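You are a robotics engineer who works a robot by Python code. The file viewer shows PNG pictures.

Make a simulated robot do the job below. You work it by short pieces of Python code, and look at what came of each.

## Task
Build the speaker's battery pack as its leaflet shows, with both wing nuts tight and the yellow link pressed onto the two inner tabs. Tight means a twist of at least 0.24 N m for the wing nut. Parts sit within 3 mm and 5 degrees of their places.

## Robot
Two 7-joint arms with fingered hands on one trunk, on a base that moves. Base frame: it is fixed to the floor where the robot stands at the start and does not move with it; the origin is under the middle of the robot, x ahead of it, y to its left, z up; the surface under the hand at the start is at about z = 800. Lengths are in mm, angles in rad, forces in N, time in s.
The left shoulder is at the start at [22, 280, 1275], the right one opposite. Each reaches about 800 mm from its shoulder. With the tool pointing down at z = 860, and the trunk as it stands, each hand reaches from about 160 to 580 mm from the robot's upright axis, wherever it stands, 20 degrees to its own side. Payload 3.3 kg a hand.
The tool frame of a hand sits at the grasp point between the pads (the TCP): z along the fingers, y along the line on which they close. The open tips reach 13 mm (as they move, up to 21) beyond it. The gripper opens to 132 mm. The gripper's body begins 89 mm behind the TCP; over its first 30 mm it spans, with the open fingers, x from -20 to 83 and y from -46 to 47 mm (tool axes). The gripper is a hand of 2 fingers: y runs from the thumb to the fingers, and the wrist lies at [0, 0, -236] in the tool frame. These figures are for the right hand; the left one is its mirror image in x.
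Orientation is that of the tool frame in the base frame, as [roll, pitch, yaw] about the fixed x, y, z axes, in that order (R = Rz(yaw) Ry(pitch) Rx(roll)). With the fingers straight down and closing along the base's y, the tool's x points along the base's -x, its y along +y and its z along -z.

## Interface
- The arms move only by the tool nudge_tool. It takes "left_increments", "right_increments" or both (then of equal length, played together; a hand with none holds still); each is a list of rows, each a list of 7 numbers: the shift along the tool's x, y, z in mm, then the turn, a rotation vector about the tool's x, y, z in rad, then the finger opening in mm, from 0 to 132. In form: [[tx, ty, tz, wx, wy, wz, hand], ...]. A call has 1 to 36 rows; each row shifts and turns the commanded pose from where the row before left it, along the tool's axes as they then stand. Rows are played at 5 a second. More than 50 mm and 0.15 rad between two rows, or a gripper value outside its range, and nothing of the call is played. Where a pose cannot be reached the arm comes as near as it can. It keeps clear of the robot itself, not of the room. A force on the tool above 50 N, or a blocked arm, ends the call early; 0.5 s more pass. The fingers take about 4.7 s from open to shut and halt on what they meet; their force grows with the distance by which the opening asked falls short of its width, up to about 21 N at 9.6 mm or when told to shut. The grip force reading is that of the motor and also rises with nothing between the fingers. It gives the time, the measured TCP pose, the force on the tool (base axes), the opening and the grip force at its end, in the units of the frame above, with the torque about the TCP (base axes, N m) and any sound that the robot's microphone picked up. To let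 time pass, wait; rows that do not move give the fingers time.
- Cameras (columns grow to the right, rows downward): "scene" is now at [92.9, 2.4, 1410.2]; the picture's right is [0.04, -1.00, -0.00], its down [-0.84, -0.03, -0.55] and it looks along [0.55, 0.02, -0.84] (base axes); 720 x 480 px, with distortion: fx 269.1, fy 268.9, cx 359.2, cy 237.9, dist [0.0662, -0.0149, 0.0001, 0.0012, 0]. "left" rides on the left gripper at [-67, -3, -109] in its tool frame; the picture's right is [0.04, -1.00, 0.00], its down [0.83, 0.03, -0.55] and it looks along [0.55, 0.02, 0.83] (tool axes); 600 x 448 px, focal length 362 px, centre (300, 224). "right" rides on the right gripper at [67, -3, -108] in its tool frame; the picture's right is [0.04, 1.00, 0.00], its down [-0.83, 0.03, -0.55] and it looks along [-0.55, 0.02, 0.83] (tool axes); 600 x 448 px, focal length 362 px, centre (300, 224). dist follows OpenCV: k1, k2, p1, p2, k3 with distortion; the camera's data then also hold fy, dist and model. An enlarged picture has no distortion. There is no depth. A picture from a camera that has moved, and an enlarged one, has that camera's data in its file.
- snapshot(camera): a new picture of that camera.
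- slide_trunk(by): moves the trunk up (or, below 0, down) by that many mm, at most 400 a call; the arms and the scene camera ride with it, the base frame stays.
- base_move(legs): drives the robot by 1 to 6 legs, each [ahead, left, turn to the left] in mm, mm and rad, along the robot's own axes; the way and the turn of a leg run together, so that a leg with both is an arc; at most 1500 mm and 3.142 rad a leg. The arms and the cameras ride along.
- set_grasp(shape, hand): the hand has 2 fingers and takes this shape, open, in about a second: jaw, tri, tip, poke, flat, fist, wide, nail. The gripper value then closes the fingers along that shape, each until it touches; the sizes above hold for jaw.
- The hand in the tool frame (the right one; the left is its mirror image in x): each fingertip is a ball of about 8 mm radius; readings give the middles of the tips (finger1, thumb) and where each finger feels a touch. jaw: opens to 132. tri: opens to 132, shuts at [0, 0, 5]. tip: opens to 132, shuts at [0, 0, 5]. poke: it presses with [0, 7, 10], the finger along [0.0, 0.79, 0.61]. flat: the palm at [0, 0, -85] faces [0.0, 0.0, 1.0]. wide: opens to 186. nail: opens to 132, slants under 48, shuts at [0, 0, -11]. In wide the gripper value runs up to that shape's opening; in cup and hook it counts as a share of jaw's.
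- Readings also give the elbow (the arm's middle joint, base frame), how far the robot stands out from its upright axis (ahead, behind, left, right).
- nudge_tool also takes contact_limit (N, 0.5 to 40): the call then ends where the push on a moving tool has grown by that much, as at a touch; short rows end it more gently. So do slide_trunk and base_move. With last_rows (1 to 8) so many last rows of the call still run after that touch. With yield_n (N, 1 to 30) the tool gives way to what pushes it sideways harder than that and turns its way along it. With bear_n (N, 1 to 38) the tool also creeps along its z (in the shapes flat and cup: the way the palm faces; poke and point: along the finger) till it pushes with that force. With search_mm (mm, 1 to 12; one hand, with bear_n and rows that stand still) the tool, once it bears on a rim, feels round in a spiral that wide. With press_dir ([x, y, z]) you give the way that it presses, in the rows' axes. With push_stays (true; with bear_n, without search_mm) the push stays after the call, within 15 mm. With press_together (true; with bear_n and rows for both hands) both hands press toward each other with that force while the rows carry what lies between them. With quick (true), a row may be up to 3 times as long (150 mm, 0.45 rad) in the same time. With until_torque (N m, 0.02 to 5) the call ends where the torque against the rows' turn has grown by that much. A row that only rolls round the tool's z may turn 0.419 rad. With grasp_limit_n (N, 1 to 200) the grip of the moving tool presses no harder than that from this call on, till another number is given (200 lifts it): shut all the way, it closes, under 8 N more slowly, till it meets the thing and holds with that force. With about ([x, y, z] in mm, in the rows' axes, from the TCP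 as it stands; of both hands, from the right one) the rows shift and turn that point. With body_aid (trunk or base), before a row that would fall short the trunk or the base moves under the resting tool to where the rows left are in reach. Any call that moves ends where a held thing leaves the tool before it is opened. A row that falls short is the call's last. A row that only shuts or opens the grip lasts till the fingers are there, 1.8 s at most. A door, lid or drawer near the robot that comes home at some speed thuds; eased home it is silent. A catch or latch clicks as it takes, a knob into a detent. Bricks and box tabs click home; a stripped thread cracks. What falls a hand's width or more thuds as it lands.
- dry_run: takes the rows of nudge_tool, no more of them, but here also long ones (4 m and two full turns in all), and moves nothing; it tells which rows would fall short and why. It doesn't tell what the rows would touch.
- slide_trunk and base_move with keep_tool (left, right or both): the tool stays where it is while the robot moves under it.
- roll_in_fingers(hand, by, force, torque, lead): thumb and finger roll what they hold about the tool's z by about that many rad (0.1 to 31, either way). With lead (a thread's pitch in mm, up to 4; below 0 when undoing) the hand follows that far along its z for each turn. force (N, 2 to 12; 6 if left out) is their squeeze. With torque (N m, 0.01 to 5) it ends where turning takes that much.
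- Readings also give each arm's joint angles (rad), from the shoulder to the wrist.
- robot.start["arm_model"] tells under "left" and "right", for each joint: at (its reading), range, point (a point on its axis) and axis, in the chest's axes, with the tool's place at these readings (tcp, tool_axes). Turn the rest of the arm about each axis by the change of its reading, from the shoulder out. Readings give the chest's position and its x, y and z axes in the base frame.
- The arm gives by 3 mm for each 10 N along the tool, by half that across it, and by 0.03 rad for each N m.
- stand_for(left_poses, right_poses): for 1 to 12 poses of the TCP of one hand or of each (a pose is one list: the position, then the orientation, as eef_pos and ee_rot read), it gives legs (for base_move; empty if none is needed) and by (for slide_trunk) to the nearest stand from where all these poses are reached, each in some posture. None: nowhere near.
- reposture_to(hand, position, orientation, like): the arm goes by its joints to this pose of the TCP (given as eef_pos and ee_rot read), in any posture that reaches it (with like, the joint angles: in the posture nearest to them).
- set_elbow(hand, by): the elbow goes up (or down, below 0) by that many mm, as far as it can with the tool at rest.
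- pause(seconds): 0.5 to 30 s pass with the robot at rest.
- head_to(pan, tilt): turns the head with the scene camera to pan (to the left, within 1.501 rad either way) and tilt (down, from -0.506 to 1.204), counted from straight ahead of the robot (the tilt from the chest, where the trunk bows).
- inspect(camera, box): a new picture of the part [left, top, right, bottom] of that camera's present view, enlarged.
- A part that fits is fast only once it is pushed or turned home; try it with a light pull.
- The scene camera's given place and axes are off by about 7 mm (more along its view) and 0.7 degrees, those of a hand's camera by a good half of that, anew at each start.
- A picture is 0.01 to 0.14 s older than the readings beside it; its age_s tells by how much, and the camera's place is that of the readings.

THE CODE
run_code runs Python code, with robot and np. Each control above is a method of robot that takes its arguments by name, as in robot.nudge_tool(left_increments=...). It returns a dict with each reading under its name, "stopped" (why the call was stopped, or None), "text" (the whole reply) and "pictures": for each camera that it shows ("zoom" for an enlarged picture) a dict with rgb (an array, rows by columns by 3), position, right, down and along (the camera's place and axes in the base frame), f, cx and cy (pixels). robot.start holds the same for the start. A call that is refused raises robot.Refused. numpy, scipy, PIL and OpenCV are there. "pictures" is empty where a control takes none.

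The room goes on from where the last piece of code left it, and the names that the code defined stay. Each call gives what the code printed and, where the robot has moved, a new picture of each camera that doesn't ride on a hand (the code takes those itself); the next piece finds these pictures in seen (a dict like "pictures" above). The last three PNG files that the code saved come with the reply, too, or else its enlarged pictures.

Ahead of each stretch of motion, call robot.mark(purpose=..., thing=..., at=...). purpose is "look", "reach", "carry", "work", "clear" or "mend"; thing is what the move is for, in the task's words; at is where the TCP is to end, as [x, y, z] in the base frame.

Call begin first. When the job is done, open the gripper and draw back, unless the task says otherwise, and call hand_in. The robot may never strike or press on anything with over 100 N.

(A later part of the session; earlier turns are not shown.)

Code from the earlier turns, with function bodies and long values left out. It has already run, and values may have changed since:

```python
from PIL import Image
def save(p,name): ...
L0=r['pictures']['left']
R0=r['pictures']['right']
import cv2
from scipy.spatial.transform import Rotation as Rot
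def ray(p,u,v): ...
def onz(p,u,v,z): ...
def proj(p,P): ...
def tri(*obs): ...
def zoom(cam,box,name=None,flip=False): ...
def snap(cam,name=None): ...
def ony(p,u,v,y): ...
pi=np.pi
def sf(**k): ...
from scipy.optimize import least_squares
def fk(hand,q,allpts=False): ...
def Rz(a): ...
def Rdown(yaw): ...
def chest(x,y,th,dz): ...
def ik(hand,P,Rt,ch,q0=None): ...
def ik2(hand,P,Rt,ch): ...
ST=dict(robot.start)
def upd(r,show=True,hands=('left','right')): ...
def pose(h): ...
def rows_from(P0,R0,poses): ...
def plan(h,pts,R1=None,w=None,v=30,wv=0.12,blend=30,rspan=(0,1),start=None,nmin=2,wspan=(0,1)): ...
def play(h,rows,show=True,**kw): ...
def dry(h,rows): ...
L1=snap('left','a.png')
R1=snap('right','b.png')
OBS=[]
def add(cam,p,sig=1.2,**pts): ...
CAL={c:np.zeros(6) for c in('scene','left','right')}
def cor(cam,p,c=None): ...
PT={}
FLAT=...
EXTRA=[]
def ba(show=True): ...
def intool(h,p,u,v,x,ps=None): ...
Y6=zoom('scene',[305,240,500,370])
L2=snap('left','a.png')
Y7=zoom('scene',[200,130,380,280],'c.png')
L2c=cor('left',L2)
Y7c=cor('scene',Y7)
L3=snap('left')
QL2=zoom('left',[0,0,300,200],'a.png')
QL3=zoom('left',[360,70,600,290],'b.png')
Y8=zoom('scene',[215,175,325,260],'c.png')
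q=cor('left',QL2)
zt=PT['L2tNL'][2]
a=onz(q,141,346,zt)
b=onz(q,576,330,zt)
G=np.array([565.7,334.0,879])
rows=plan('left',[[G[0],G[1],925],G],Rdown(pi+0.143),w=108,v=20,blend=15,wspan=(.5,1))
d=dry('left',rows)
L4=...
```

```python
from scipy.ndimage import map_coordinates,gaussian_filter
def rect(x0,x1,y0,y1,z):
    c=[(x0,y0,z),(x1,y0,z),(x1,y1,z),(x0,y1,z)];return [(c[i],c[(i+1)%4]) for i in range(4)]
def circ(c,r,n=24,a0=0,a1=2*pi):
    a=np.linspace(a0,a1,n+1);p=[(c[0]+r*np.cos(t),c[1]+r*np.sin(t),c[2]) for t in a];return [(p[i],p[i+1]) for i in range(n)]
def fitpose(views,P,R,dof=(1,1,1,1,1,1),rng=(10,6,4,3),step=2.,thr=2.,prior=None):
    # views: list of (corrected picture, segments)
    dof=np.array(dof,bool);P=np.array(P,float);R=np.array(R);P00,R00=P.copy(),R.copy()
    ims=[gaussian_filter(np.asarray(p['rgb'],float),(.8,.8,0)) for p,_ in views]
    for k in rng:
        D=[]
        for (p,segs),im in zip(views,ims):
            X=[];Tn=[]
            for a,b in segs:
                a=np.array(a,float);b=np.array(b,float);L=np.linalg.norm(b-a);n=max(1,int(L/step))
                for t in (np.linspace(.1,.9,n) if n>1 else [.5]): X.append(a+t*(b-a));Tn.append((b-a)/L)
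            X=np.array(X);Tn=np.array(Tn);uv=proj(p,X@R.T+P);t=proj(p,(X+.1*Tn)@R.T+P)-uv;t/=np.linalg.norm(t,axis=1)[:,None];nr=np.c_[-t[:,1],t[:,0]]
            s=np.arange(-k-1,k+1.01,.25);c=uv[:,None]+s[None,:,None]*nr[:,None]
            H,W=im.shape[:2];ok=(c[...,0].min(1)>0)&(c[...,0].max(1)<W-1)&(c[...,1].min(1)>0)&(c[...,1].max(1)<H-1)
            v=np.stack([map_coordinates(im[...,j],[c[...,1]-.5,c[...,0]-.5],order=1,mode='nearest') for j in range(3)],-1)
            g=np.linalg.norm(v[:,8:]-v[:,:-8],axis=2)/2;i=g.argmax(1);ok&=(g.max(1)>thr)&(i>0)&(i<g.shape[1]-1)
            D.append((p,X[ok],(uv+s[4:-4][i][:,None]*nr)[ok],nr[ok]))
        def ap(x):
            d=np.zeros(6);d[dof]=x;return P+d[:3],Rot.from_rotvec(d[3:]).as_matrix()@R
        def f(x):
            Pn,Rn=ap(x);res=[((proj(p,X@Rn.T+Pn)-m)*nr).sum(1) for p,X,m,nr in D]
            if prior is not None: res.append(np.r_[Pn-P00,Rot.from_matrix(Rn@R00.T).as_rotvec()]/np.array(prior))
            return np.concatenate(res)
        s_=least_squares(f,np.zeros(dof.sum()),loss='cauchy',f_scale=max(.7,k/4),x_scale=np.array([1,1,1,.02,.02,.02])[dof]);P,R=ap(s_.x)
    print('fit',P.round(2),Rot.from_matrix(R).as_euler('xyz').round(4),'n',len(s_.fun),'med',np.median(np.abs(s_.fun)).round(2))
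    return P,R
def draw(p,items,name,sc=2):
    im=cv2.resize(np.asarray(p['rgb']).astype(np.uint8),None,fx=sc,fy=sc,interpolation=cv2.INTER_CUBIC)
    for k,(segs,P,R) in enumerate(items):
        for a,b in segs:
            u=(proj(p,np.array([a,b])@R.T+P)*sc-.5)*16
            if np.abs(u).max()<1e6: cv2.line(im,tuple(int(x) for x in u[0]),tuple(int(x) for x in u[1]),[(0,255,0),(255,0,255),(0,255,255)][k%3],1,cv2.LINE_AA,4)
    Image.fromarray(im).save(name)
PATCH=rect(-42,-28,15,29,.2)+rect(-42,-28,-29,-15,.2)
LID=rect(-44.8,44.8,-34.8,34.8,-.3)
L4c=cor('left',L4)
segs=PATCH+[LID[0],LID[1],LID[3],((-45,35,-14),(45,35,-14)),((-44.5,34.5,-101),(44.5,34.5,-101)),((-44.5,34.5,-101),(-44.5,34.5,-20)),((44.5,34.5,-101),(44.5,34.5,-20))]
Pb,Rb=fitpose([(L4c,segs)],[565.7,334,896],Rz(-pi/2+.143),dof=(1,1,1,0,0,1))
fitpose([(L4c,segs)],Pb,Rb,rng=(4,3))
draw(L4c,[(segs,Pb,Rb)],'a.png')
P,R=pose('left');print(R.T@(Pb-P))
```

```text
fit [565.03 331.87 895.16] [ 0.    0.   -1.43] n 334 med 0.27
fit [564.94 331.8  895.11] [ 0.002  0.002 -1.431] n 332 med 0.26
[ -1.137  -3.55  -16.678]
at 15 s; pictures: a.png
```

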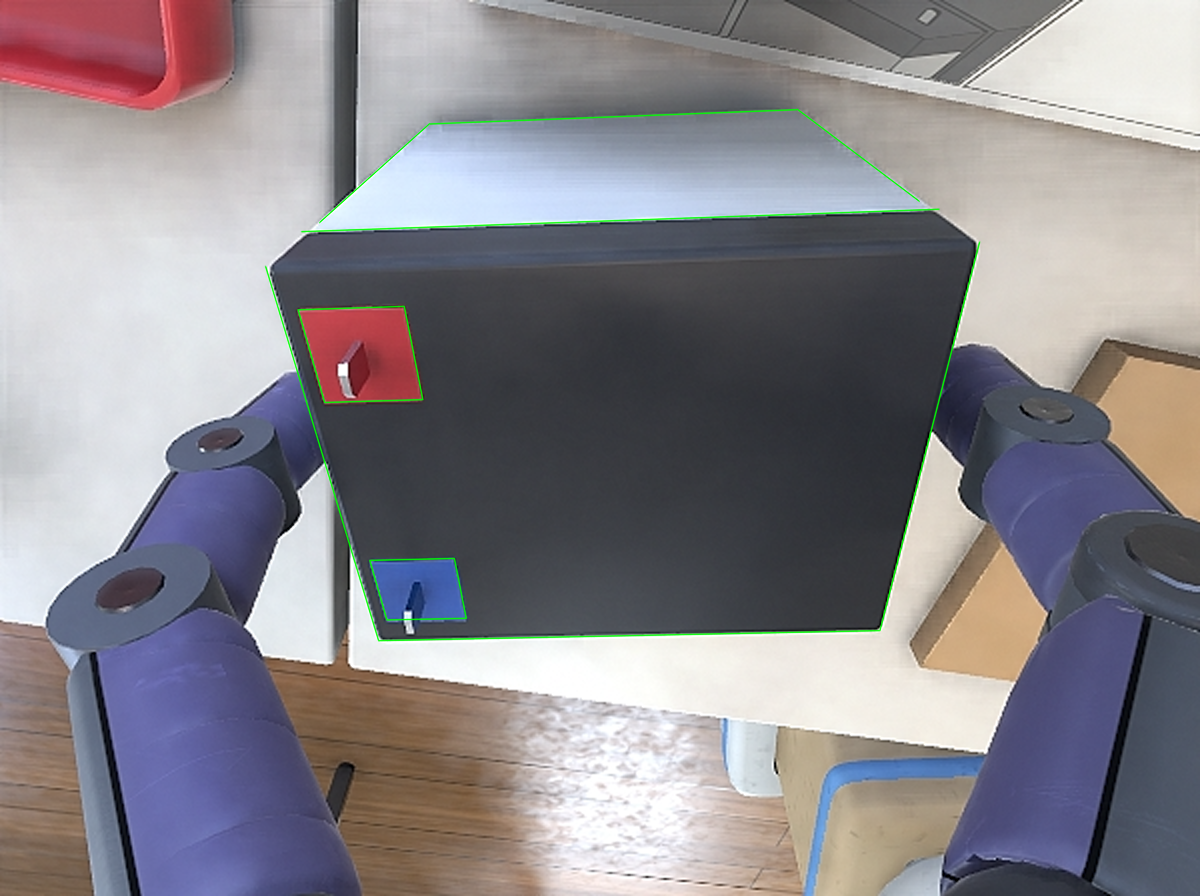

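```python
BSEG=segs
robot.mark(purpose='reach',thing='left battery',at=[565,333,879])
r=play('left',[[-1.1,-2.0,0,0,0,0,100],[0,0,0,0,0,0,72],[0,0,0,0,0,0,72]]);print(r['left_fingertips'])
L5=cor('left',snap('left'))
Pb,Rb=fitpose([(L5,BSEG)],Pb,Rb)
P,R=pose('left');print(R.T@(Pb-P));draw(L5,[(BSEG,Pb,Rb)],'a.png',1)
```

```text
t 16.2 stopped: None
  > left_mean force: [-0.09, 2.68, 0.07]
  > left_touch: [[0.1, 47.0, 5.2], [-0.4, -42.4, 5.1]]
  > right_mean force: [-0.53, 0.05, 0.04]
  > left joints allow a turn about the tool's z of: [1.222, -4.887]
  left [565.3, 334.0, 878.6] [3.137, 0.003, -2.996] F [-0.4, 1.8, 0.3] T [0.02, 0.03, 0.0] w 85.3 g 21.0 q [1.99, 0.323, -2.066, 1.646, -1.18, 0.325, -1.873]
[[0.3, 51.8, 4.7], [0.4, -47.6, 5.0]]
fit [564.45 332.91 896.04] [ 0.002  0.002 -1.432] n 327 med 0.25
[  0.944  -0.876 -17.442]
at 16 s; pictures: scene, a.png
```

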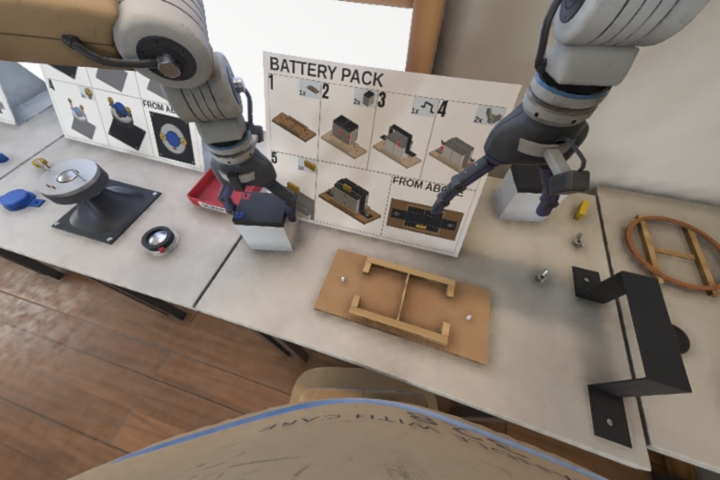

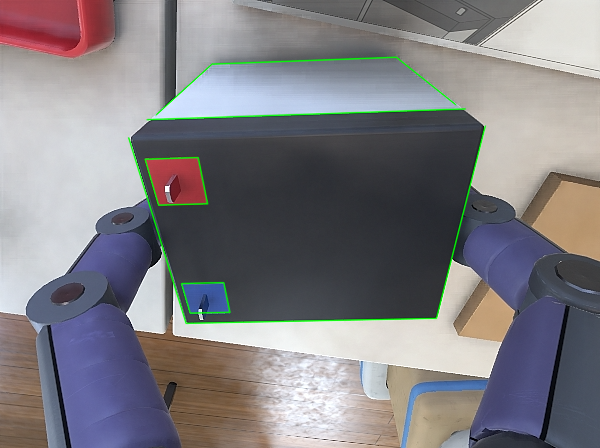

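```python
def crops(lst,name,half=30,sc=5,cols=4):
    tiles=[]
    for p,(u,v) in lst:
        u=int(round(u));v=int(round(v));im=cv2.copyMakeBorder(np.asarray(p['rgb']).astype(np.uint8),half,half,half,half,cv2.BORDER_CONSTANT)
        t=cv2.resize(im[v:v+2*half,u:u+2*half],None,fx=sc,fy=sc,interpolation=cv2.INTER_CUBIC);c=half*sc
        cv2.drawMarker(t,(c,c),(0,255,0),cv2.MARKER_CROSS,12,1);cv2.putText(t,f'{u},{v}',(3,14),0,.5,(255,255,0),1);tiles.append(t)
    while len(tiles)%cols: tiles.append(tiles[0]*0)
    Image.fromarray(np.vstack([np.hstack(tiles[i:i+cols]) for i in range(0,len(tiles),cols)])).save(name)
crops([(L1,(88,222)),(L1,(70,292)),(L1,(549,204)),(L1,(573,272)),(R1,(57,196)),(R1,(34,259)),(R1,(507,213)),(R1,(519,280))],'a.png')
Y9=zoom('scene',[420,110,600,230],'b.png');PSR9=pose('right');print(ST['right_fingertips'])
psL1=(np.array([399.5,323.3,1042.3]),Rot.from_euler('xyz',[-3.14,0.004,-3.139]).as_matrix())
for uv in [(88,222),(70,292),(549,204),(573,272)]: print(intool('left',L1,*uv,-11,psL1))
for h in ('left','right'):
    p=snap(h);P,R=pose(h);print(R.T@(p['position']-P),R.T@np.array([p['right'],p['down'],p['along']]).T)
```

```text
[[-0.2, 73.6, 5.2], [-0.1, -73.9, 5.1]]
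[-11.     62.453 -18.362]
[-11.     52.094 -47.4  ]
[-11.    -69.945 -17.285]
[-11.    -59.117 -45.81 ]
[ -66.598   -1.747 -107.11 ] [[ 0.042  0.831  0.554]
 [-0.999  0.035  0.024]
 [ 0.001 -0.555  0.832]]
[  65.807   -2.058 -109.999] [[ 0.042 -0.834 -0.551]
 [ 0.999  0.036  0.022]
 [ 0.001 -0.551  0.834]]
at 16 s; pictures: a.png, b.png
```

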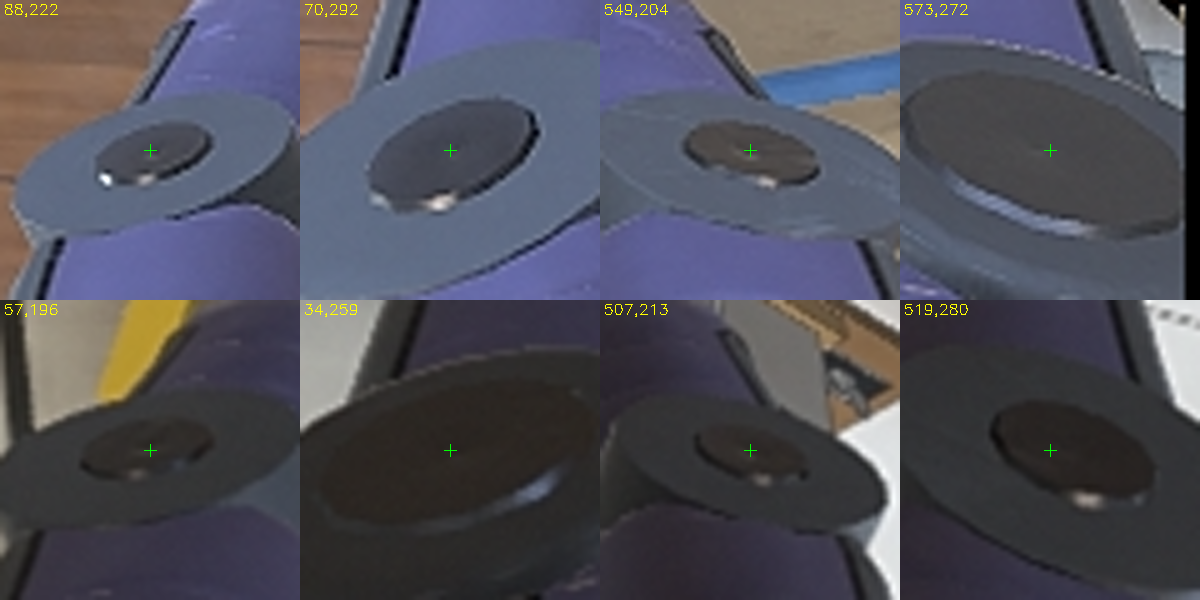

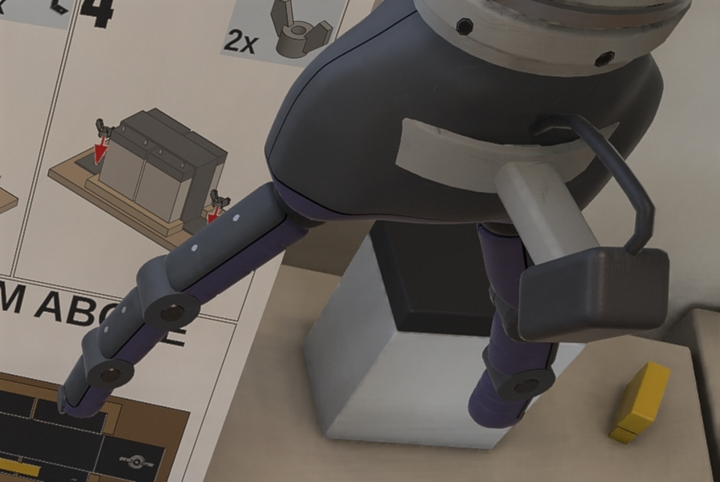

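```python
r=robot.snapshot(camera='left');print(r['text']);print({k:v for k,v in r['pictures']['left'].items() if k!='rgb'})
for p,pos,rot in [(L0,[272.0, 79.2, 1036.1],[3.14, -0.001, 3.14]),(L1,[399.5,323.3,1042.3],[-3.14,0.004,-3.139]),(L2,[535.5, 277.8, 925.6],[-3.139, -0.004, -2.996]),(L3,[535.5, 277.8, 925.6],[-3.139, -0.004, -2.996]),(L4,[563.4, 335.3, 878.5],[3.137, 0.001, -2.996]),(R0,[369.8, -175.6, 1098.5],[3.141, -0.001, -3.141]),(R1,[576.9, -39.3, 1098.2],[-3.141, 0.0, -2.97])]:
    R=Rot.from_euler('xyz',rot).as_matrix();print(R.T@(p['position']-np.array(pos)),R.T@p['along'])
```

```text
taken
{'position': array([631.2, 341.4, 985.9]), 'right': array([ 0.103, -0.995, -0.005]), 'down': array([-0.829, -0.089,  0.552]), 'along': array([-0.55 , -0.053, -0.834]), 'f': 362.0, 'cx': 300.0, 'cy': 224.0, 'age_s': 0.075}
[ -67.198   -2.722 -107.072] [0.553 0.02  0.833]
[ -67.626   -2.046 -107.627] [0.553 0.023 0.833]
[ -65.838   -1.202 -107.461] [0.553 0.022 0.833]
[ -65.838   -1.202 -107.461] [0.553 0.022 0.833]
[ -67.679   -3.252 -106.948] [0.554 0.023 0.832]
[  65.909   -3.398 -106.936] [-0.553  0.022  0.833]
[  67.139   -2.13  -107.599] [-0.551  0.023  0.834]
at 16 s; pictures: none, as the robot has not moved
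```

```python
TC=(PT['studL']+PT['studR'])/2;TA=-0.0973
P,R=pose('left')
tgt=TC+Rz(TA)@[0,37,0];tgt[2]=922
rows=plan('left',[P+[0,0,52],[tgt[0],tgt[1],930],tgt],Rdown(-2.996+1.335),v=22,blend=25,rspan=(.15,.95))
d=dry('left',rows)
if 'every row' in d['text']:
    robot.mark(purpose='carry',thing='left battery',at=list(tgt))
    r=play('left',rows);print(r['left_fingertips'])
    L6=snap('left','a.png');Y10=zoom('scene',[305,215,500,370],'b.png')
```

```text
17 rows; dry: left hand would fall short: row 16 (row 16: the arm would meet the robot's body; short by 6.0 mm and 0.0 rad; the last pose is in reach with the trunk moved by -100.0 mm; with body_aid the robot looks for a place from which the rows are in reach)
left fingertips at the last pose, as now bent (base frame): [[429.0, 91.0, 917.0], [529.0, 82.0, 918.0]]
at 16 s; pictures: scene
```

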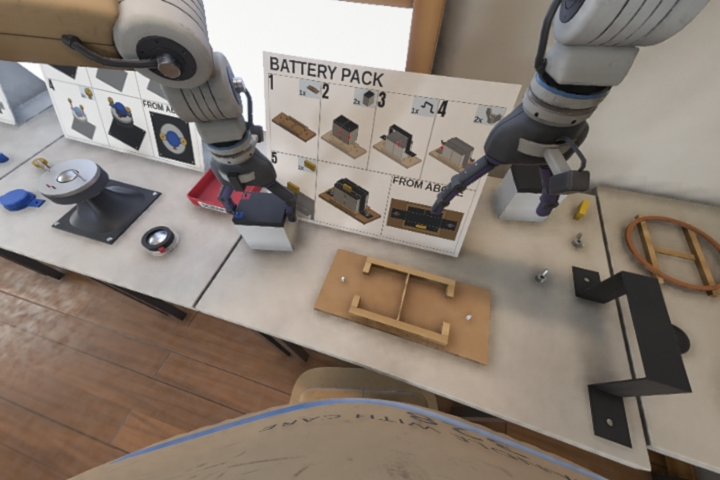

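```python
q=cor('scene',Y9);print(onz(q,328,438,796),onz(q,492,449,796),PT['RbNL'],PT['RbNR'])
a=PT['RbNL']-PT['RbNR'];angR=np.arctan2(-a[0],a[1]);GR=(PT['RbNL']+PT['RbNR'])/2+Rz(angR)@[34.5,0,0];print(GR,angR)
def both(rl,rr):
    n=max(len(rl),len(rr));return rl+[[0,0,0,0,0,0,rl[-1][6]]]*(n-len(rl)),rr+[[0,0,0,0,0,0,rr[-1][6]]]*(n-len(rr))
rr=plan('right',[[600,-185,965],[GR[0],GR[1],930]],Rdown(angR),w=112,v=25,wv=.145,blend=70,rspan=(0,.95))
rl=plan('left',[P+[0,0,52],[tgt[0],tgt[1],930],tgt],Rdown(-2.996+1.335),v=22,blend=25,rspan=(.15,.95),nmin=len(rr)-3)
rl,rr=both(rl,rr);print(len(rl))
print(robot.dry_run(left_increments=rl,right_increments=rr)['text'])
```

```text
[ 708.283 -134.915  796.   ] [ 718.519 -221.684  796.   ] [ 707.268 -132.625  796.398] [ 717.222 -220.884  796.275]
[ 746.527 -172.888  796.336] 0.1123117992047369
25
left hand would fall short: row 21 (row 21: the arm would meet the robot's body; short by 9.0 mm and 0.0 rad; the last pose is in reach with the trunk moved by -100.0 mm; with body_aid the robot looks for a place from which the rows are in reach)
left fingertips at the last pose, as now bent (base frame): [[429.0, 91.0, 917.0], [529.0, 81.0, 918.0]]
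right fingertips at the last pose, as now bent (base frame): [[754.0, -246.0, 927.0], [737.0, -99.0, 927.0]]
at 16 s; pictures: scene
```

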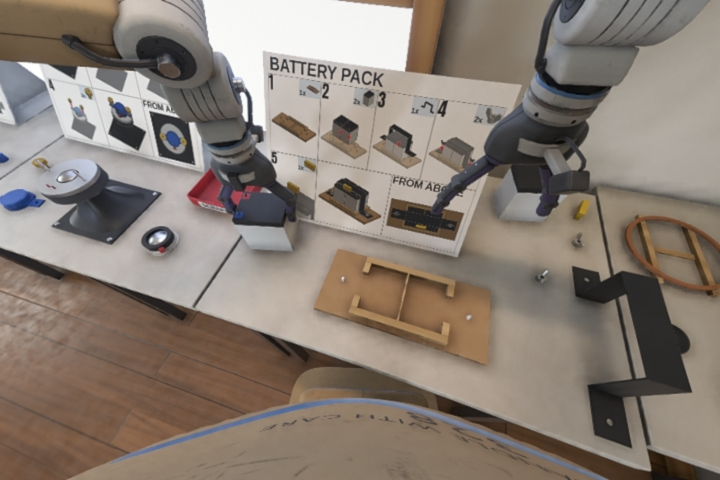

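```python
for t in ([481,87,922],[481,87,890],[481,100,922],[481,110,922],[450,87,922],[430,70,922],[500,110,922]):
    rows=plan('left',[P+[0,0,52],[t[0],t[1],930],t],Rdown(-2.996+1.335),v=22,blend=25,rspan=(.15,.95))
    rows+= [[0,0,0,0,0,0,72]]*2
    print(t,len(rows),robot.dry_run(left_increments=rows)['text'].replace('\n',' | '))
```

```text
[481, 87, 922] 19 left hand would fall short: row 16 (row 16: the arm would meet the robot's body; short by 7.0 mm and 0.0 rad; the last pose is in reach with the trunk moved by -100.0 mm; with body_aid the robot looks for a place from which the rows are in reach) | left fingertips at the last pose, as now bent (base frame): [[429.0, 90.0, 917.0], [529.0, 81.0, 917.0]]
[481, 87, 890] 20 left hand would fall short: row 16 (row 16: the arm would meet the robot's body; short by 19.0 mm and 0.105 rad; the last pose is in reach with the trunk moved by -150.0 mm; with body_aid the robot looks for a place from which the rows are in reach) | left fingertips at the last pose, as now bent (base frame): [[430.0, 91.0, 885.0], [529.0, 81.0, 885.0]]
[481, 100, 922] 19 every row is in reach | left fingertips at the last pose, as now bent (base frame): [[429.0, 104.0, 917.0], [529.0, 94.0, 918.0]]
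[481, 110, 922] 19 every row is in reach | left fingertips at the last pose, as now bent (base frame): [[430.0, 114.0, 917.0], [529.0, 104.0, 917.0]]
[450, 87, 922] 19 every row is in reach | left fingertips at the last pose, as now bent (base frame): [[398.0, 91.0, 917.0], [498.0, 81.0, 917.0]]
[430, 70, 922] 20 left hand would fall short: row 16, 17 (row 16: the arm would meet the robot's body; short by 11.0 mm and 0.052 rad; the last pose is in reach with the trunk moved by -100.0 mm; with body_aid the robot looks for a place from which the rows are in reach) | left fingertips at the last pose, as now bent (base frame): [[378.0, 74.0, 918.0], [478.0, 65.0, 918.0]]
[500, 110, 922] 19 every row is in reach | left fingertips at the last pose, as now bent (base frame): [[448.0, 113.0, 917.0], [548.0, 104.0, 917.0]]
at 16 s; pictures: scene
```

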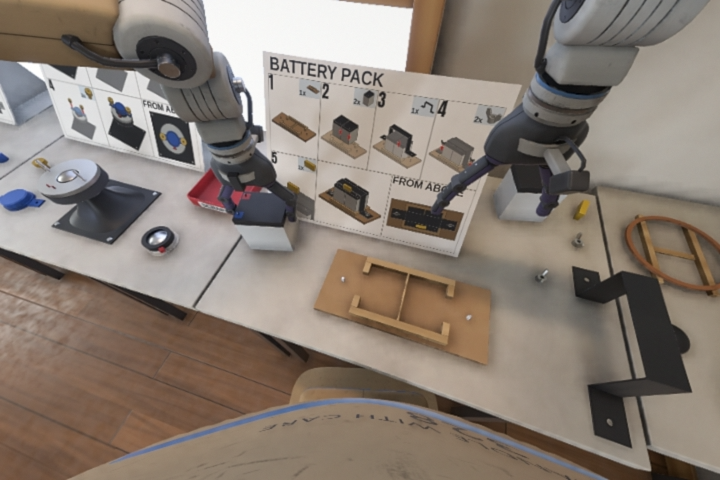

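```python
rr=plan('right',[[600,-185,965],[GR[0],GR[1],928]],Rdown(angR),w=112,v=25,wv=.145,blend=70,rspan=(0,.95))
d=dry('right',rr)
if 'every row' in d['text']:
    robot.mark(purpose='reach',thing='right battery',at=[GR[0],GR[1],928])
    r=play('right',rr)
    R2=snap('right','a.png');Y10=zoom('scene',[450,90,630,250],'b.png')
```

```text
25 rows; dry: every row is in reach
right fingertips at the last pose, as now bent (base frame): [[754.0, -246.0, 925.0], [737.0, -99.0, 925.0]]
t 22.2 stopped: None
  > left_touch: [[0.2, 46.9, 5.3], [0.3, -42.4, 5.2]]
  > right joints allow a turn about the tool's z of: [5.585, -0.698]
  right [744.4, -172.4, 929.8] [-3.14, 0.002, 0.116] F [-0.5, 0.1, 1.1] T [0.02, 0.02, -0.02] w 112.5 g 0.1 q [2.075, 0.319, -2.443, 1.037, -1.157, 0.733, -2.409]
at 22 s; pictures: scene, a.png, b.png
```

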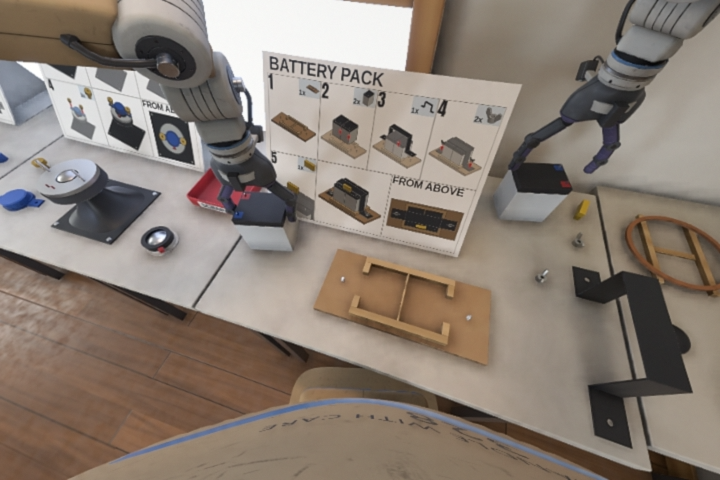

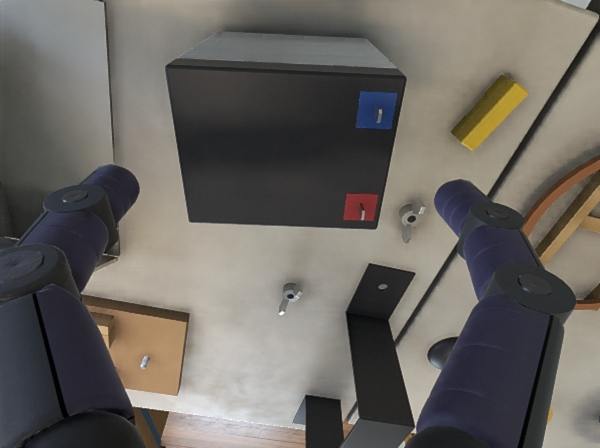

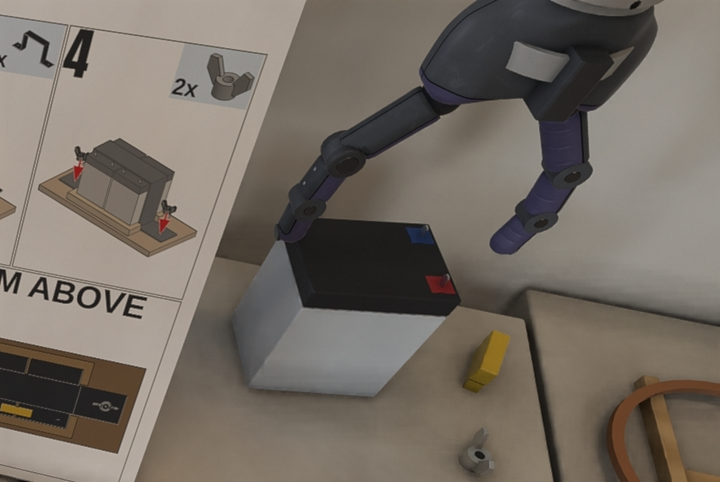

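```python
Q4=zoom('right',[260,185,440,325],'a.png');Q5=zoom('right',[420,55,560,165],'b.png');Q6=zoom('right',[70,285,230,405],'c.png')
```

```text
at 22 s; pictures: a.png, b.png, c.png
```

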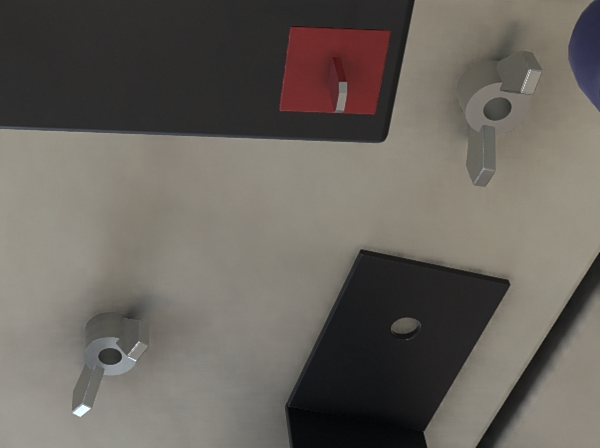

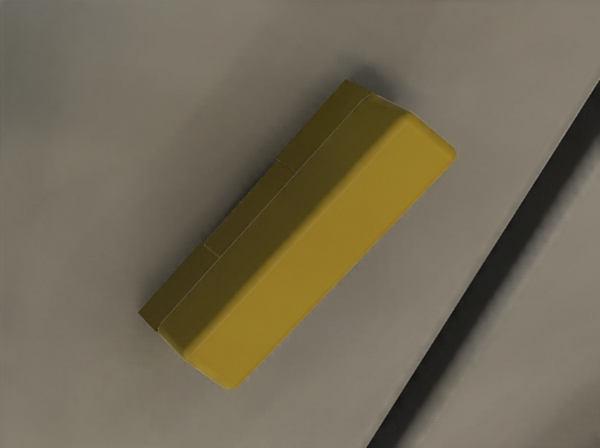

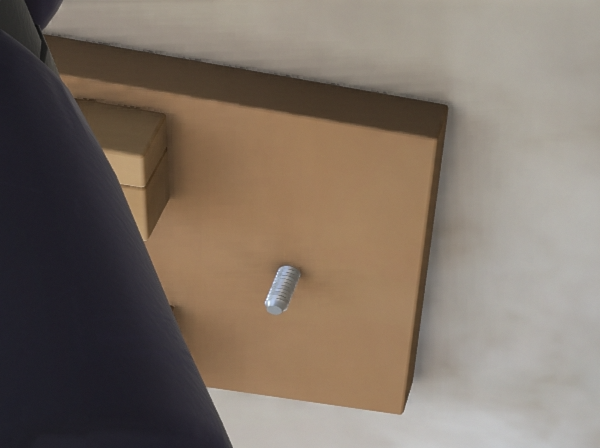

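```python
add('right',Q4,nut1=(110,356.5),nut2=(497,109),holeF=(405,328.5),fFL=(361,254),fFR=(510,285),Rred=(334,71))
add('right',Q6,studR=(274.5,309.5),bFR=(438,138),bNR=(403,414))
def ba(show=True):
    names=sorted({o[2] for o in OBS if sum(x[2]==o[2] for x in OBS)>1})
    obs=[o for o in OBS if o[2] in names]
    for n in names:
        if n not in PT: PT[n]=tri(*[(cor(c,p),*uv) for c,p,m,uv,s in obs if m==n])[0]
    cams=list(CAL)
    views=sorted({(o[0],)+tuple(np.round(o[1]['position'],0)) for o in obs})
    pics={}
    for o in obs: pics.setdefault(id(o[1]),[]).append(o)
    nv=len(views)
    def f(x):
        C=dict(zip(cams,x[:18].reshape(3,6)));V=x[18:18+6*nv].reshape(-1,6);X=dict(zip(names,x[18+6*nv:].reshape(-1,3)))
        res=[]
        for os_ in pics.values():
            c,p=os_[0][:2];q=cor(c,p,C[c]+V[views.index((c,)+tuple(np.round(p['position'],0)))])
            res.append(((proj(q,np.array([X[o[2]] for o in os_]))-np.array([o[3] for o in os_]))/np.array([o[4] for o in os_])[:,None]).ravel())
        for c in cams:
            s=1 if c=='scene' else .55
            res.append(C[c]/(s*np.array([4,4,7,.008,.008,.008])))
        res.append((V/np.array([.6,.6,.6,.0015,.0015,.0015])).ravel())
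        for g in FLAT:
            z=np.array([X[n][2] for n in g if n in X]);res.append((z-z.mean())/.4)
        for e in EXTRA: res.append(np.atleast_1d(e(X,C)))
        return np.concatenate(res)
    x0=np.r_[np.concatenate([CAL[c] for c in cams]),np.zeros(6*nv),np.concatenate([PT[n] for n in names])]
    s=least_squares(f,x0,x_scale='jac',loss='soft_l1',f_scale=2,max_nfev=30)
    sd=np.sqrt(np.diag(np.linalg.inv(s.jac.T@s.jac)))
    for i,c in enumerate(cams): CAL[c]=s.x[6*i:6*i+6];print(c,CAL[c][:3],np.degrees(CAL[c][3:]),'+-',sd[6*i:6*i+3],np.degrees(sd[6*i+3:6*i+6]))
    k=18+6*nv
    for i,n in enumerate(names):
        PT[n]=s.x[k+3*i:k+3*i+3]
        if show is True or (show and n in show): print(n,PT[n].round(1),sd[k+3*i:k+3*i+3].round(1))
    oo=[o for os_ in pics.values() for o in os_];e=s.fun[:2*len(oo)].reshape(-1,2)
    print('rms',np.sqrt((e**2).mean()),[(o[0],o[2],x.round(1)) for o,x in zip(oo,e) if np.abs(x).max()>2])
ba()
R2c=cor('right',R2)
BSEGR=PATCH+[LID[2],LID[1],LID[3],((-45,-35,-14),(45,-35,-14)),((-44.5,-34.5,-101),(44.5,-34.5,-101)),((-44.5,-34.5,-101),(-44.5,-34.5,-20)),((44.5,-34.5,-101),(44.5,-34.5,-20))]
Pb2,Rb2=fitpose([(R2c,BSEGR)],(PT['Rred']+PT['Rblue'])/2+Rz(angR)@[0,35,0],Rz(pi/2+angR),dof=(1,1,1,0,0,1))
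P,R=pose('right');print(R.T@(Pb2-P));draw(R2c,[(BSEGR,Pb2,Rb2)],'a.png',1);print(ST['right_fingertips'])
```

```text
scene [ 3.769 -4.816 10.487] [-0.233 -0.417  0.379] +- [1.433 1.822 2.195] [0.116 0.121 0.122]
left [-2.03  -1.021  1.206] [ 0.005 -0.116 -0.18 ] +- [1.356 1.541 2.116] [0.19  0.197 0.165]
right [ 3.022  1.693 -0.174] [-0.325  0.069 -0.153] +- [0.75  1.363 1.987] [0.112 0.103 0.119]
L2tNL [526.4 375.6 896. ] [1.3 1.4 2.3]
L2tNR [539.5 286.9 896. ] [1.2 1.1 2.3]
LbNL [496.8 317.2 796.2] [1.3 1.2 2.4]
LbNR [509.9 229.8 796.1] [1.1 1.  2.4]
Lblue [511.1 310.5 896. ] [1.3 1.2 2.3]
Lred [554.5 317.  896. ] [1.3 1.2 2.3]
RbNL [ 709.9 -129.3  796.3] [0.9 0.7 2.4]
RbNR [ 720.1 -217.4  796.2] [1.  0.8 2.4]
Rblue [ 775.3 -201.8  896. ] [1.1 0.8 2.3]
Rred [ 731.9 -207.   896. ] [0.7 0.7 2.3]
bFL [558.5 195.9 806.1] [1.  0.9 2.3]
bFR [ 530.2 -102.4  806.1] [0.7 0.6 2.3]
bNL [429.4 207.5 806. ] [1.  0.9 2.3]
bNR [401.6 -90.2 805.8] [0.8 0.7 2.3]
fFL [ 619.8 -257.4  796.7] [0.6 0.7 2.4]
fFR [ 615.7 -301.1  796.8] [0.7 0.8 2.4]
fNL [ 345.6 -230.9  796.7] [0.9 0.9 2.4]
fNR [ 341.8 -274.8  796.7] [0.9 1.  2.4]
holeF [ 595.3 -277.1  796.9] [0.7 0.8 2.4]
holeN [ 366.2 -255.   796.7] [0.9 1.  2.4]
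iFL [531.9 121.2 820. ] [0.9 0.8 2.3]
iFR [518.  -23.2 820.2] [0.8 0.7 2.3]
iNL [441.5 129.3 820.1] [0.9 0.8 2.3]
iNR [427.8 -15.3 820.2] [0.8 0.7 2.3]
lfTL [ 762.7  358.1 1064.3] [10.6  6.   6.3]
lfTR [ 748.9  -55.  1055.6] [9.9 0.9 6.4]
nut1 [ 578.3 -194.9  804.7] [0.6 0.6 2.3]
nut2 [ 675.7 -274.6  804.6] [0.7 0.8 2.4]
rFL [545.4 131.1 820.2] [0.9 0.8 2.3]
rFR [529.5 -35.7 820.2] [0.8 0.6 2.3]
rNL [430.2 141.8 820.2] [1.  0.9 2.3]
rNR [414.1 -25.1 820.1] [0.8 0.7 2.3]
studL [490.8 167.5 818.5] [0.9 0.8 2.3]
studR [468.9 -61.5 818.3] [0.7 0.6 2.3]
tFL [ 557.2 -251.2  899.8] [1.1 0.8 2.5]
tFR [ 553.5 -294.4  899.7] [1.1 0.9 2.5]
tNL [ 407.3 -236.5  899.6] [1.  0.9 2.5]
tNR [ 403.5 -279.7  899.8] [1.  1.  2.5]
rms 0.4538262199183161 []
fit [ 750.63 -169.13  896.82] [0.    0.    1.684] n 337 med 0.56
[ 6.635 -2.474 32.969]
[[-0.3, 64.2, 4.9], [0.1, -63.2, 4.7]]
at 22 s; pictures: a.png
```

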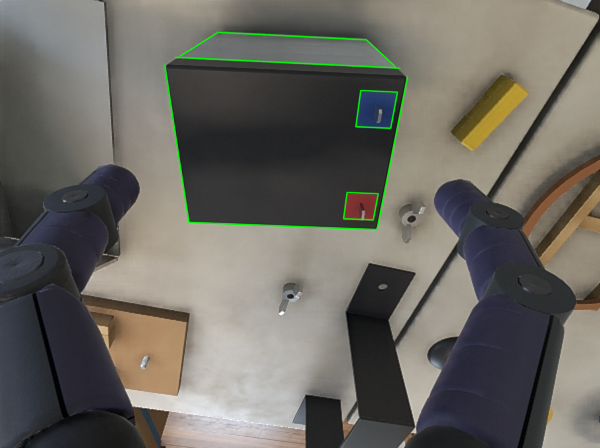

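```python
rr=plan('right',[[749.4,-169.6,905],[749.4,-169.6,879.5]],Rdown(0.113),w=104,v=15,blend=20)
d=dry('right',rr)
if 'every row' in d['text']:
    robot.mark(purpose='reach',thing='right battery',at=[750,-169.5,879])
    r=play('right',rr+[[0,0,0,0,0,0,72]]*2);print(r['right_fingertips'])
    R3=cor('right',snap('right'))
    Pb2,Rb2=fitpose([(R3,BSEGR)],Pb2,Rb2)
    P,R=pose('right');print(R.T@(Pb2-P));draw(R3,[(BSEGR,Pb2,Rb2)],'a.png',1)
```

```text
6 rows; dry: every row is in reach
right fingertips at the last pose, as now bent (base frame): [[758.0, -234.0, 875.0], [744.0, -106.0, 874.0]]
t 25.0 stopped: None
  > left_mean force: [-0.3, 2.86, -0.1]
  > left_touch: [[0.5, 46.9, 4.7], [-0.5, -43.9, 5.2]]
  > right_mean force: [-0.04, 0.55, -0.08]
  > right_touch: [[0.2, 43.9, 5.2], [0.0, -46.5, 4.2]]
  > right joints allow a turn about the tool's z of: [5.585, -0.698]
  right [751.5, -169.4, 880.0] [-3.14, -0.004, 0.105] F [-0.6, 1.0, -0.8] T [-0.07, -0.01, -0.05] w 82.3 g 20.5 q [1.936, 0.333, -2.361, 0.977, -1.147, 0.623, -2.417]
[[0.4, 48.7, 5.1], [0.2, -50.5, 5.6]]
fit [ 748.42 -169.36  896.32] [-0.008  0.007  1.688] n 336 med 0.26
[ -2.991  -0.392 -16.331]
at 25 s; pictures: scene, a.png
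```

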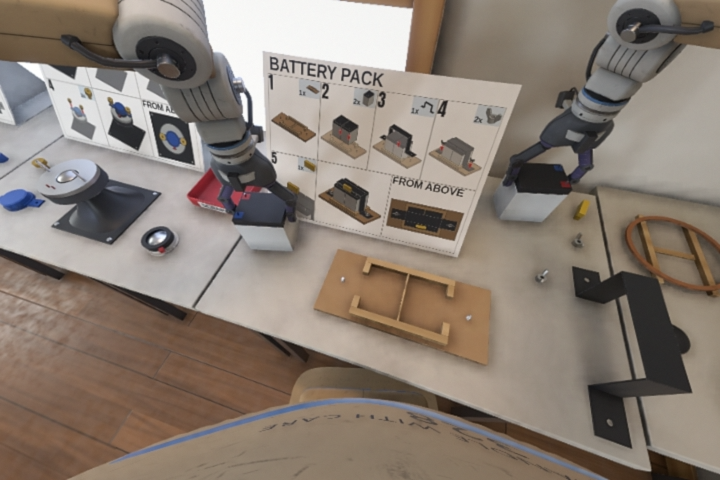

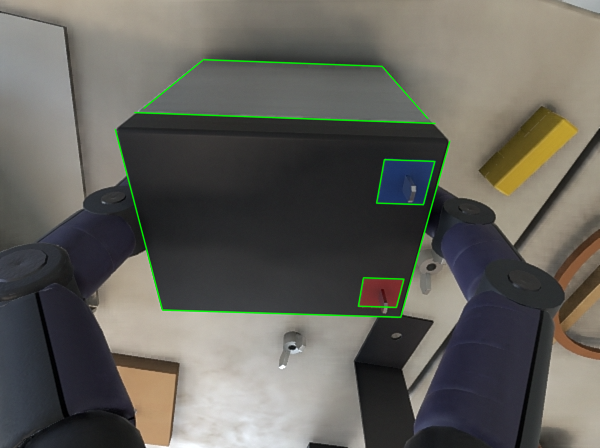

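```python
TC=(PT['studL']+PT['studR'])/2;a=PT['studL']-PT['studR'];TA=np.arctan2(-a[0],a[1]);print(TC,TA)
P,R=pose('right')
tgt=TC+Rz(TA)@[0,-37-2.5,0];tgt[2]=918
rows=plan('right',[P+[-5,0,55],[545,-155,935],[tgt[0],tgt[1],935],tgt],Rdown(-1.674),v=24,blend=45,rspan=(.2,.92))
d=dry('right',rows+[[0,0,30,0,0,0,72]])
if 'every row' in d['text']:
    robot.mark(purpose='carry',thing='right battery',at=list(tgt))
    r=play('right',rows);print(r['right_fingertips'])
    R4=snap('right','a.png');Y11=zoom('scene',[335,215,525,370],'b.png')
```

```text
[479.847  53.015 818.408] -0.09497344760775606
24 rows; dry: every row is in reach
right fingertips at the last pose, as now bent (base frame): [[425.0, 16.0, 883.0], [525.0, 7.0, 882.0]]
t 30.2 stopped: None
  > left_touch: [[-0.1, 46.5, 5.3], [0.0, -43.5, 5.6]]
  > right_touch: [[0.1, 44.4, 6.1], [-0.4, -45.7, 4.3]]
  > right joints allow a turn about the tool's z of: [2.269, -3.665]
  right [472.9, 12.4, 918.8] [-3.141, -0.006, -1.668] F [-0.4, -0.7, -13.7] T [-0.02, 0.02, 0.03] w 82.3 g 21.2 q [2.105, 0.168, -1.787, 2.19, -1.185, 0.323, 0.731]
[[0.0, 49.5, 6.2], [0.2, -50.5, 5.6]]
at 30 s; pictures: scene, a.png, b.png
```

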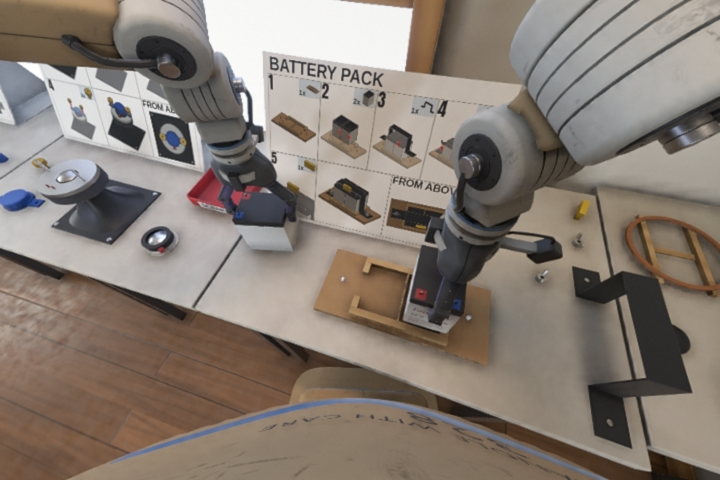

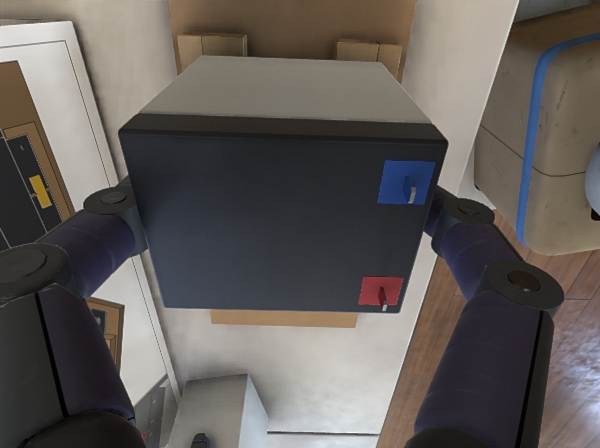

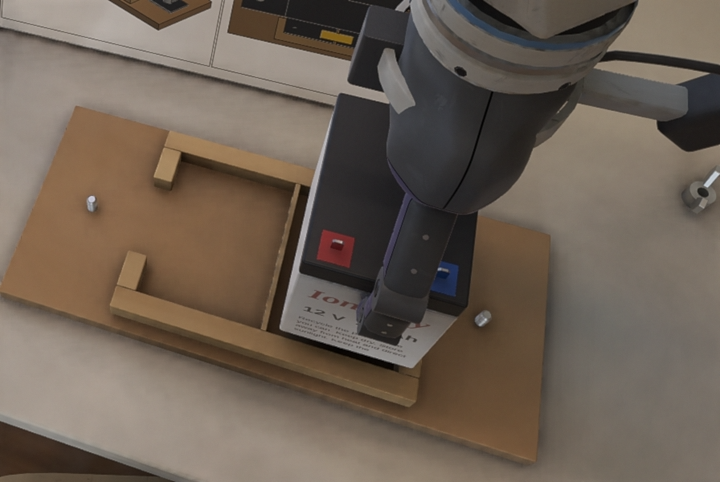

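```python
TRAY=rect(-65,65,-150,150,0)+rect(-58,58,-84.5,84.5,14)[1::2]+[((s*46,-72,14),(s*46,72,14)) for s in(1,-1)]
for sx in(1,-1):
    for sy in(1,-1):
        TRAY+=[((sx*24,sy*72.5,14),(sx*46,sy*72.5,14)),((sx*24,sy*84.5,14),(sx*58,sy*84.5,14)),((sx*24,sy*72.5,14),(sx*24,sy*84.5,14))]
STUDS=circ((0,115,12),2.5,8)+circ((0,-115,12),2.5,8)
Y6c=cor('scene',Y6)
Pt,Rt=fitpose([(Y6c,TRAY)],[TC[0],TC[1],806],Rz(TA),dof=(1,1,1,0,0,1),rng=(3,2,2))
for n,uv,z in [('div',(384,126),14),('div',(389,127),14),('div',(342,297),14),('div',(348,299),14),('div',(384,126),10),('div',(389,127),10)]: print(n,Rt.T@(onz(Y6c,*uv,Pt[2]+z)-Pt))
draw(Y6c,[(TRAY+STUDS,Pt,Rt)],'c.png',2)
R4c=cor('right',R4);Y11c=cor('scene',Y11)
TR4=[((65,-125,0),(65,-75,0)),((-65,-125,0),(-65,-70,0)),((-60,150,0),(60,150,0))]
for sx in(1,-1): TR4+=[((sx*24,-84.5,14),(sx*58,-84.5,14)),((sx*24,-84.5,14),(sx*24,-76,14)),((sx*58,-84.5,14),(sx*58,-66,14)),((sx*46,-84.5,14),(sx*46,-76,14))]
Pt1,Rt1=fitpose([(R4c,TR4)],Pt,Rt,dof=(1,1,0,0,0,1),rng=(5,3,2),step=1)
Pb1,Rb1=fitpose([(R4c,BSEGR)],[473.5,15,935],Rz(-.095))
print('hand cam rel',Rt1.T@(Pb1-Pt1),Rt1.T@(Pb1+Rb1@[0,0,-101]-Pt1),Rot.from_matrix(Rt1.T@Rb1).as_rotvec())
draw(R4c,[(TR4,Pt1,Rt1),(BSEGR,Pb1,Rb1)],'a.png')
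Pt2,Rt2=fitpose([(Y11c,TRAY)],Pt,Rt,dof=(1,1,0,0,0,1),rng=(4,3,2))
BS=PATCH[:4]+[((-44.5,-34.5,-101),(-44.5,34.5,-101)),((-44.5,34.5,-101),(44.5,34.5,-101)),((-44.5,-34.5,-101),(-44.5,-34.5,-16)),((44.8,15,-.3),(44.8,34.8,-.3)),((-44.8,-34.8,-.3),(0,-34.8,-.3)),((-45,35,-14),(45,35,-14)),((-45,35,-14),(-45,8,-14))]
Pb3,Rb3=fitpose([(Y11c,BS)],Pb1,Rb1,rng=(6,4,3))
print('scene rel',Rt2.T@(Pb3-Pt2),Rt2.T@(Pb3+Rb3@[0,0,-101]-Pt2),Rot.from_matrix(Rt2.T@Rb3).as_rotvec())
draw(Y11c,[(TRAY,Pt2,Rt2),(BS,Pb3,Rb3)],'b.png')
```

```text
fit [480.65  52.94 805.59] [ 0.     0.    -0.096] n 877 med 0.25
div [45.321  1.15  14.   ]
div [45.531 -1.374 14.   ]
div [-45.16    1.376  14.   ]
div [-45.225  -1.459  14.   ]
div [47.356  1.01  10.   ]
div [47.568 -1.536 10.   ]
fit [481.8   55.36 805.59] [ 0.     0.    -0.097] n 305 med 0.26
fit [476.47  16.07 933.35] [-0.039 -0.001 -0.091] n 334 med 0.27
hand cam rel [ -1.518 -39.63  127.765] [ -1.356 -43.578  26.842] [-0.039 -0.002  0.005]
fit [480.65  52.88 805.59] [ 0.     0.    -0.095] n 723 med 0.27
fit [475.12  13.63 932.73] [-0.021  0.001 -0.092] n 237 med 0.46
scene rel [ -1.798 -39.591 127.147] [ -1.917 -41.71   26.17 ] [-0.021  0.001  0.003]
at 30 s; pictures: c.png, a.png, b.png
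```

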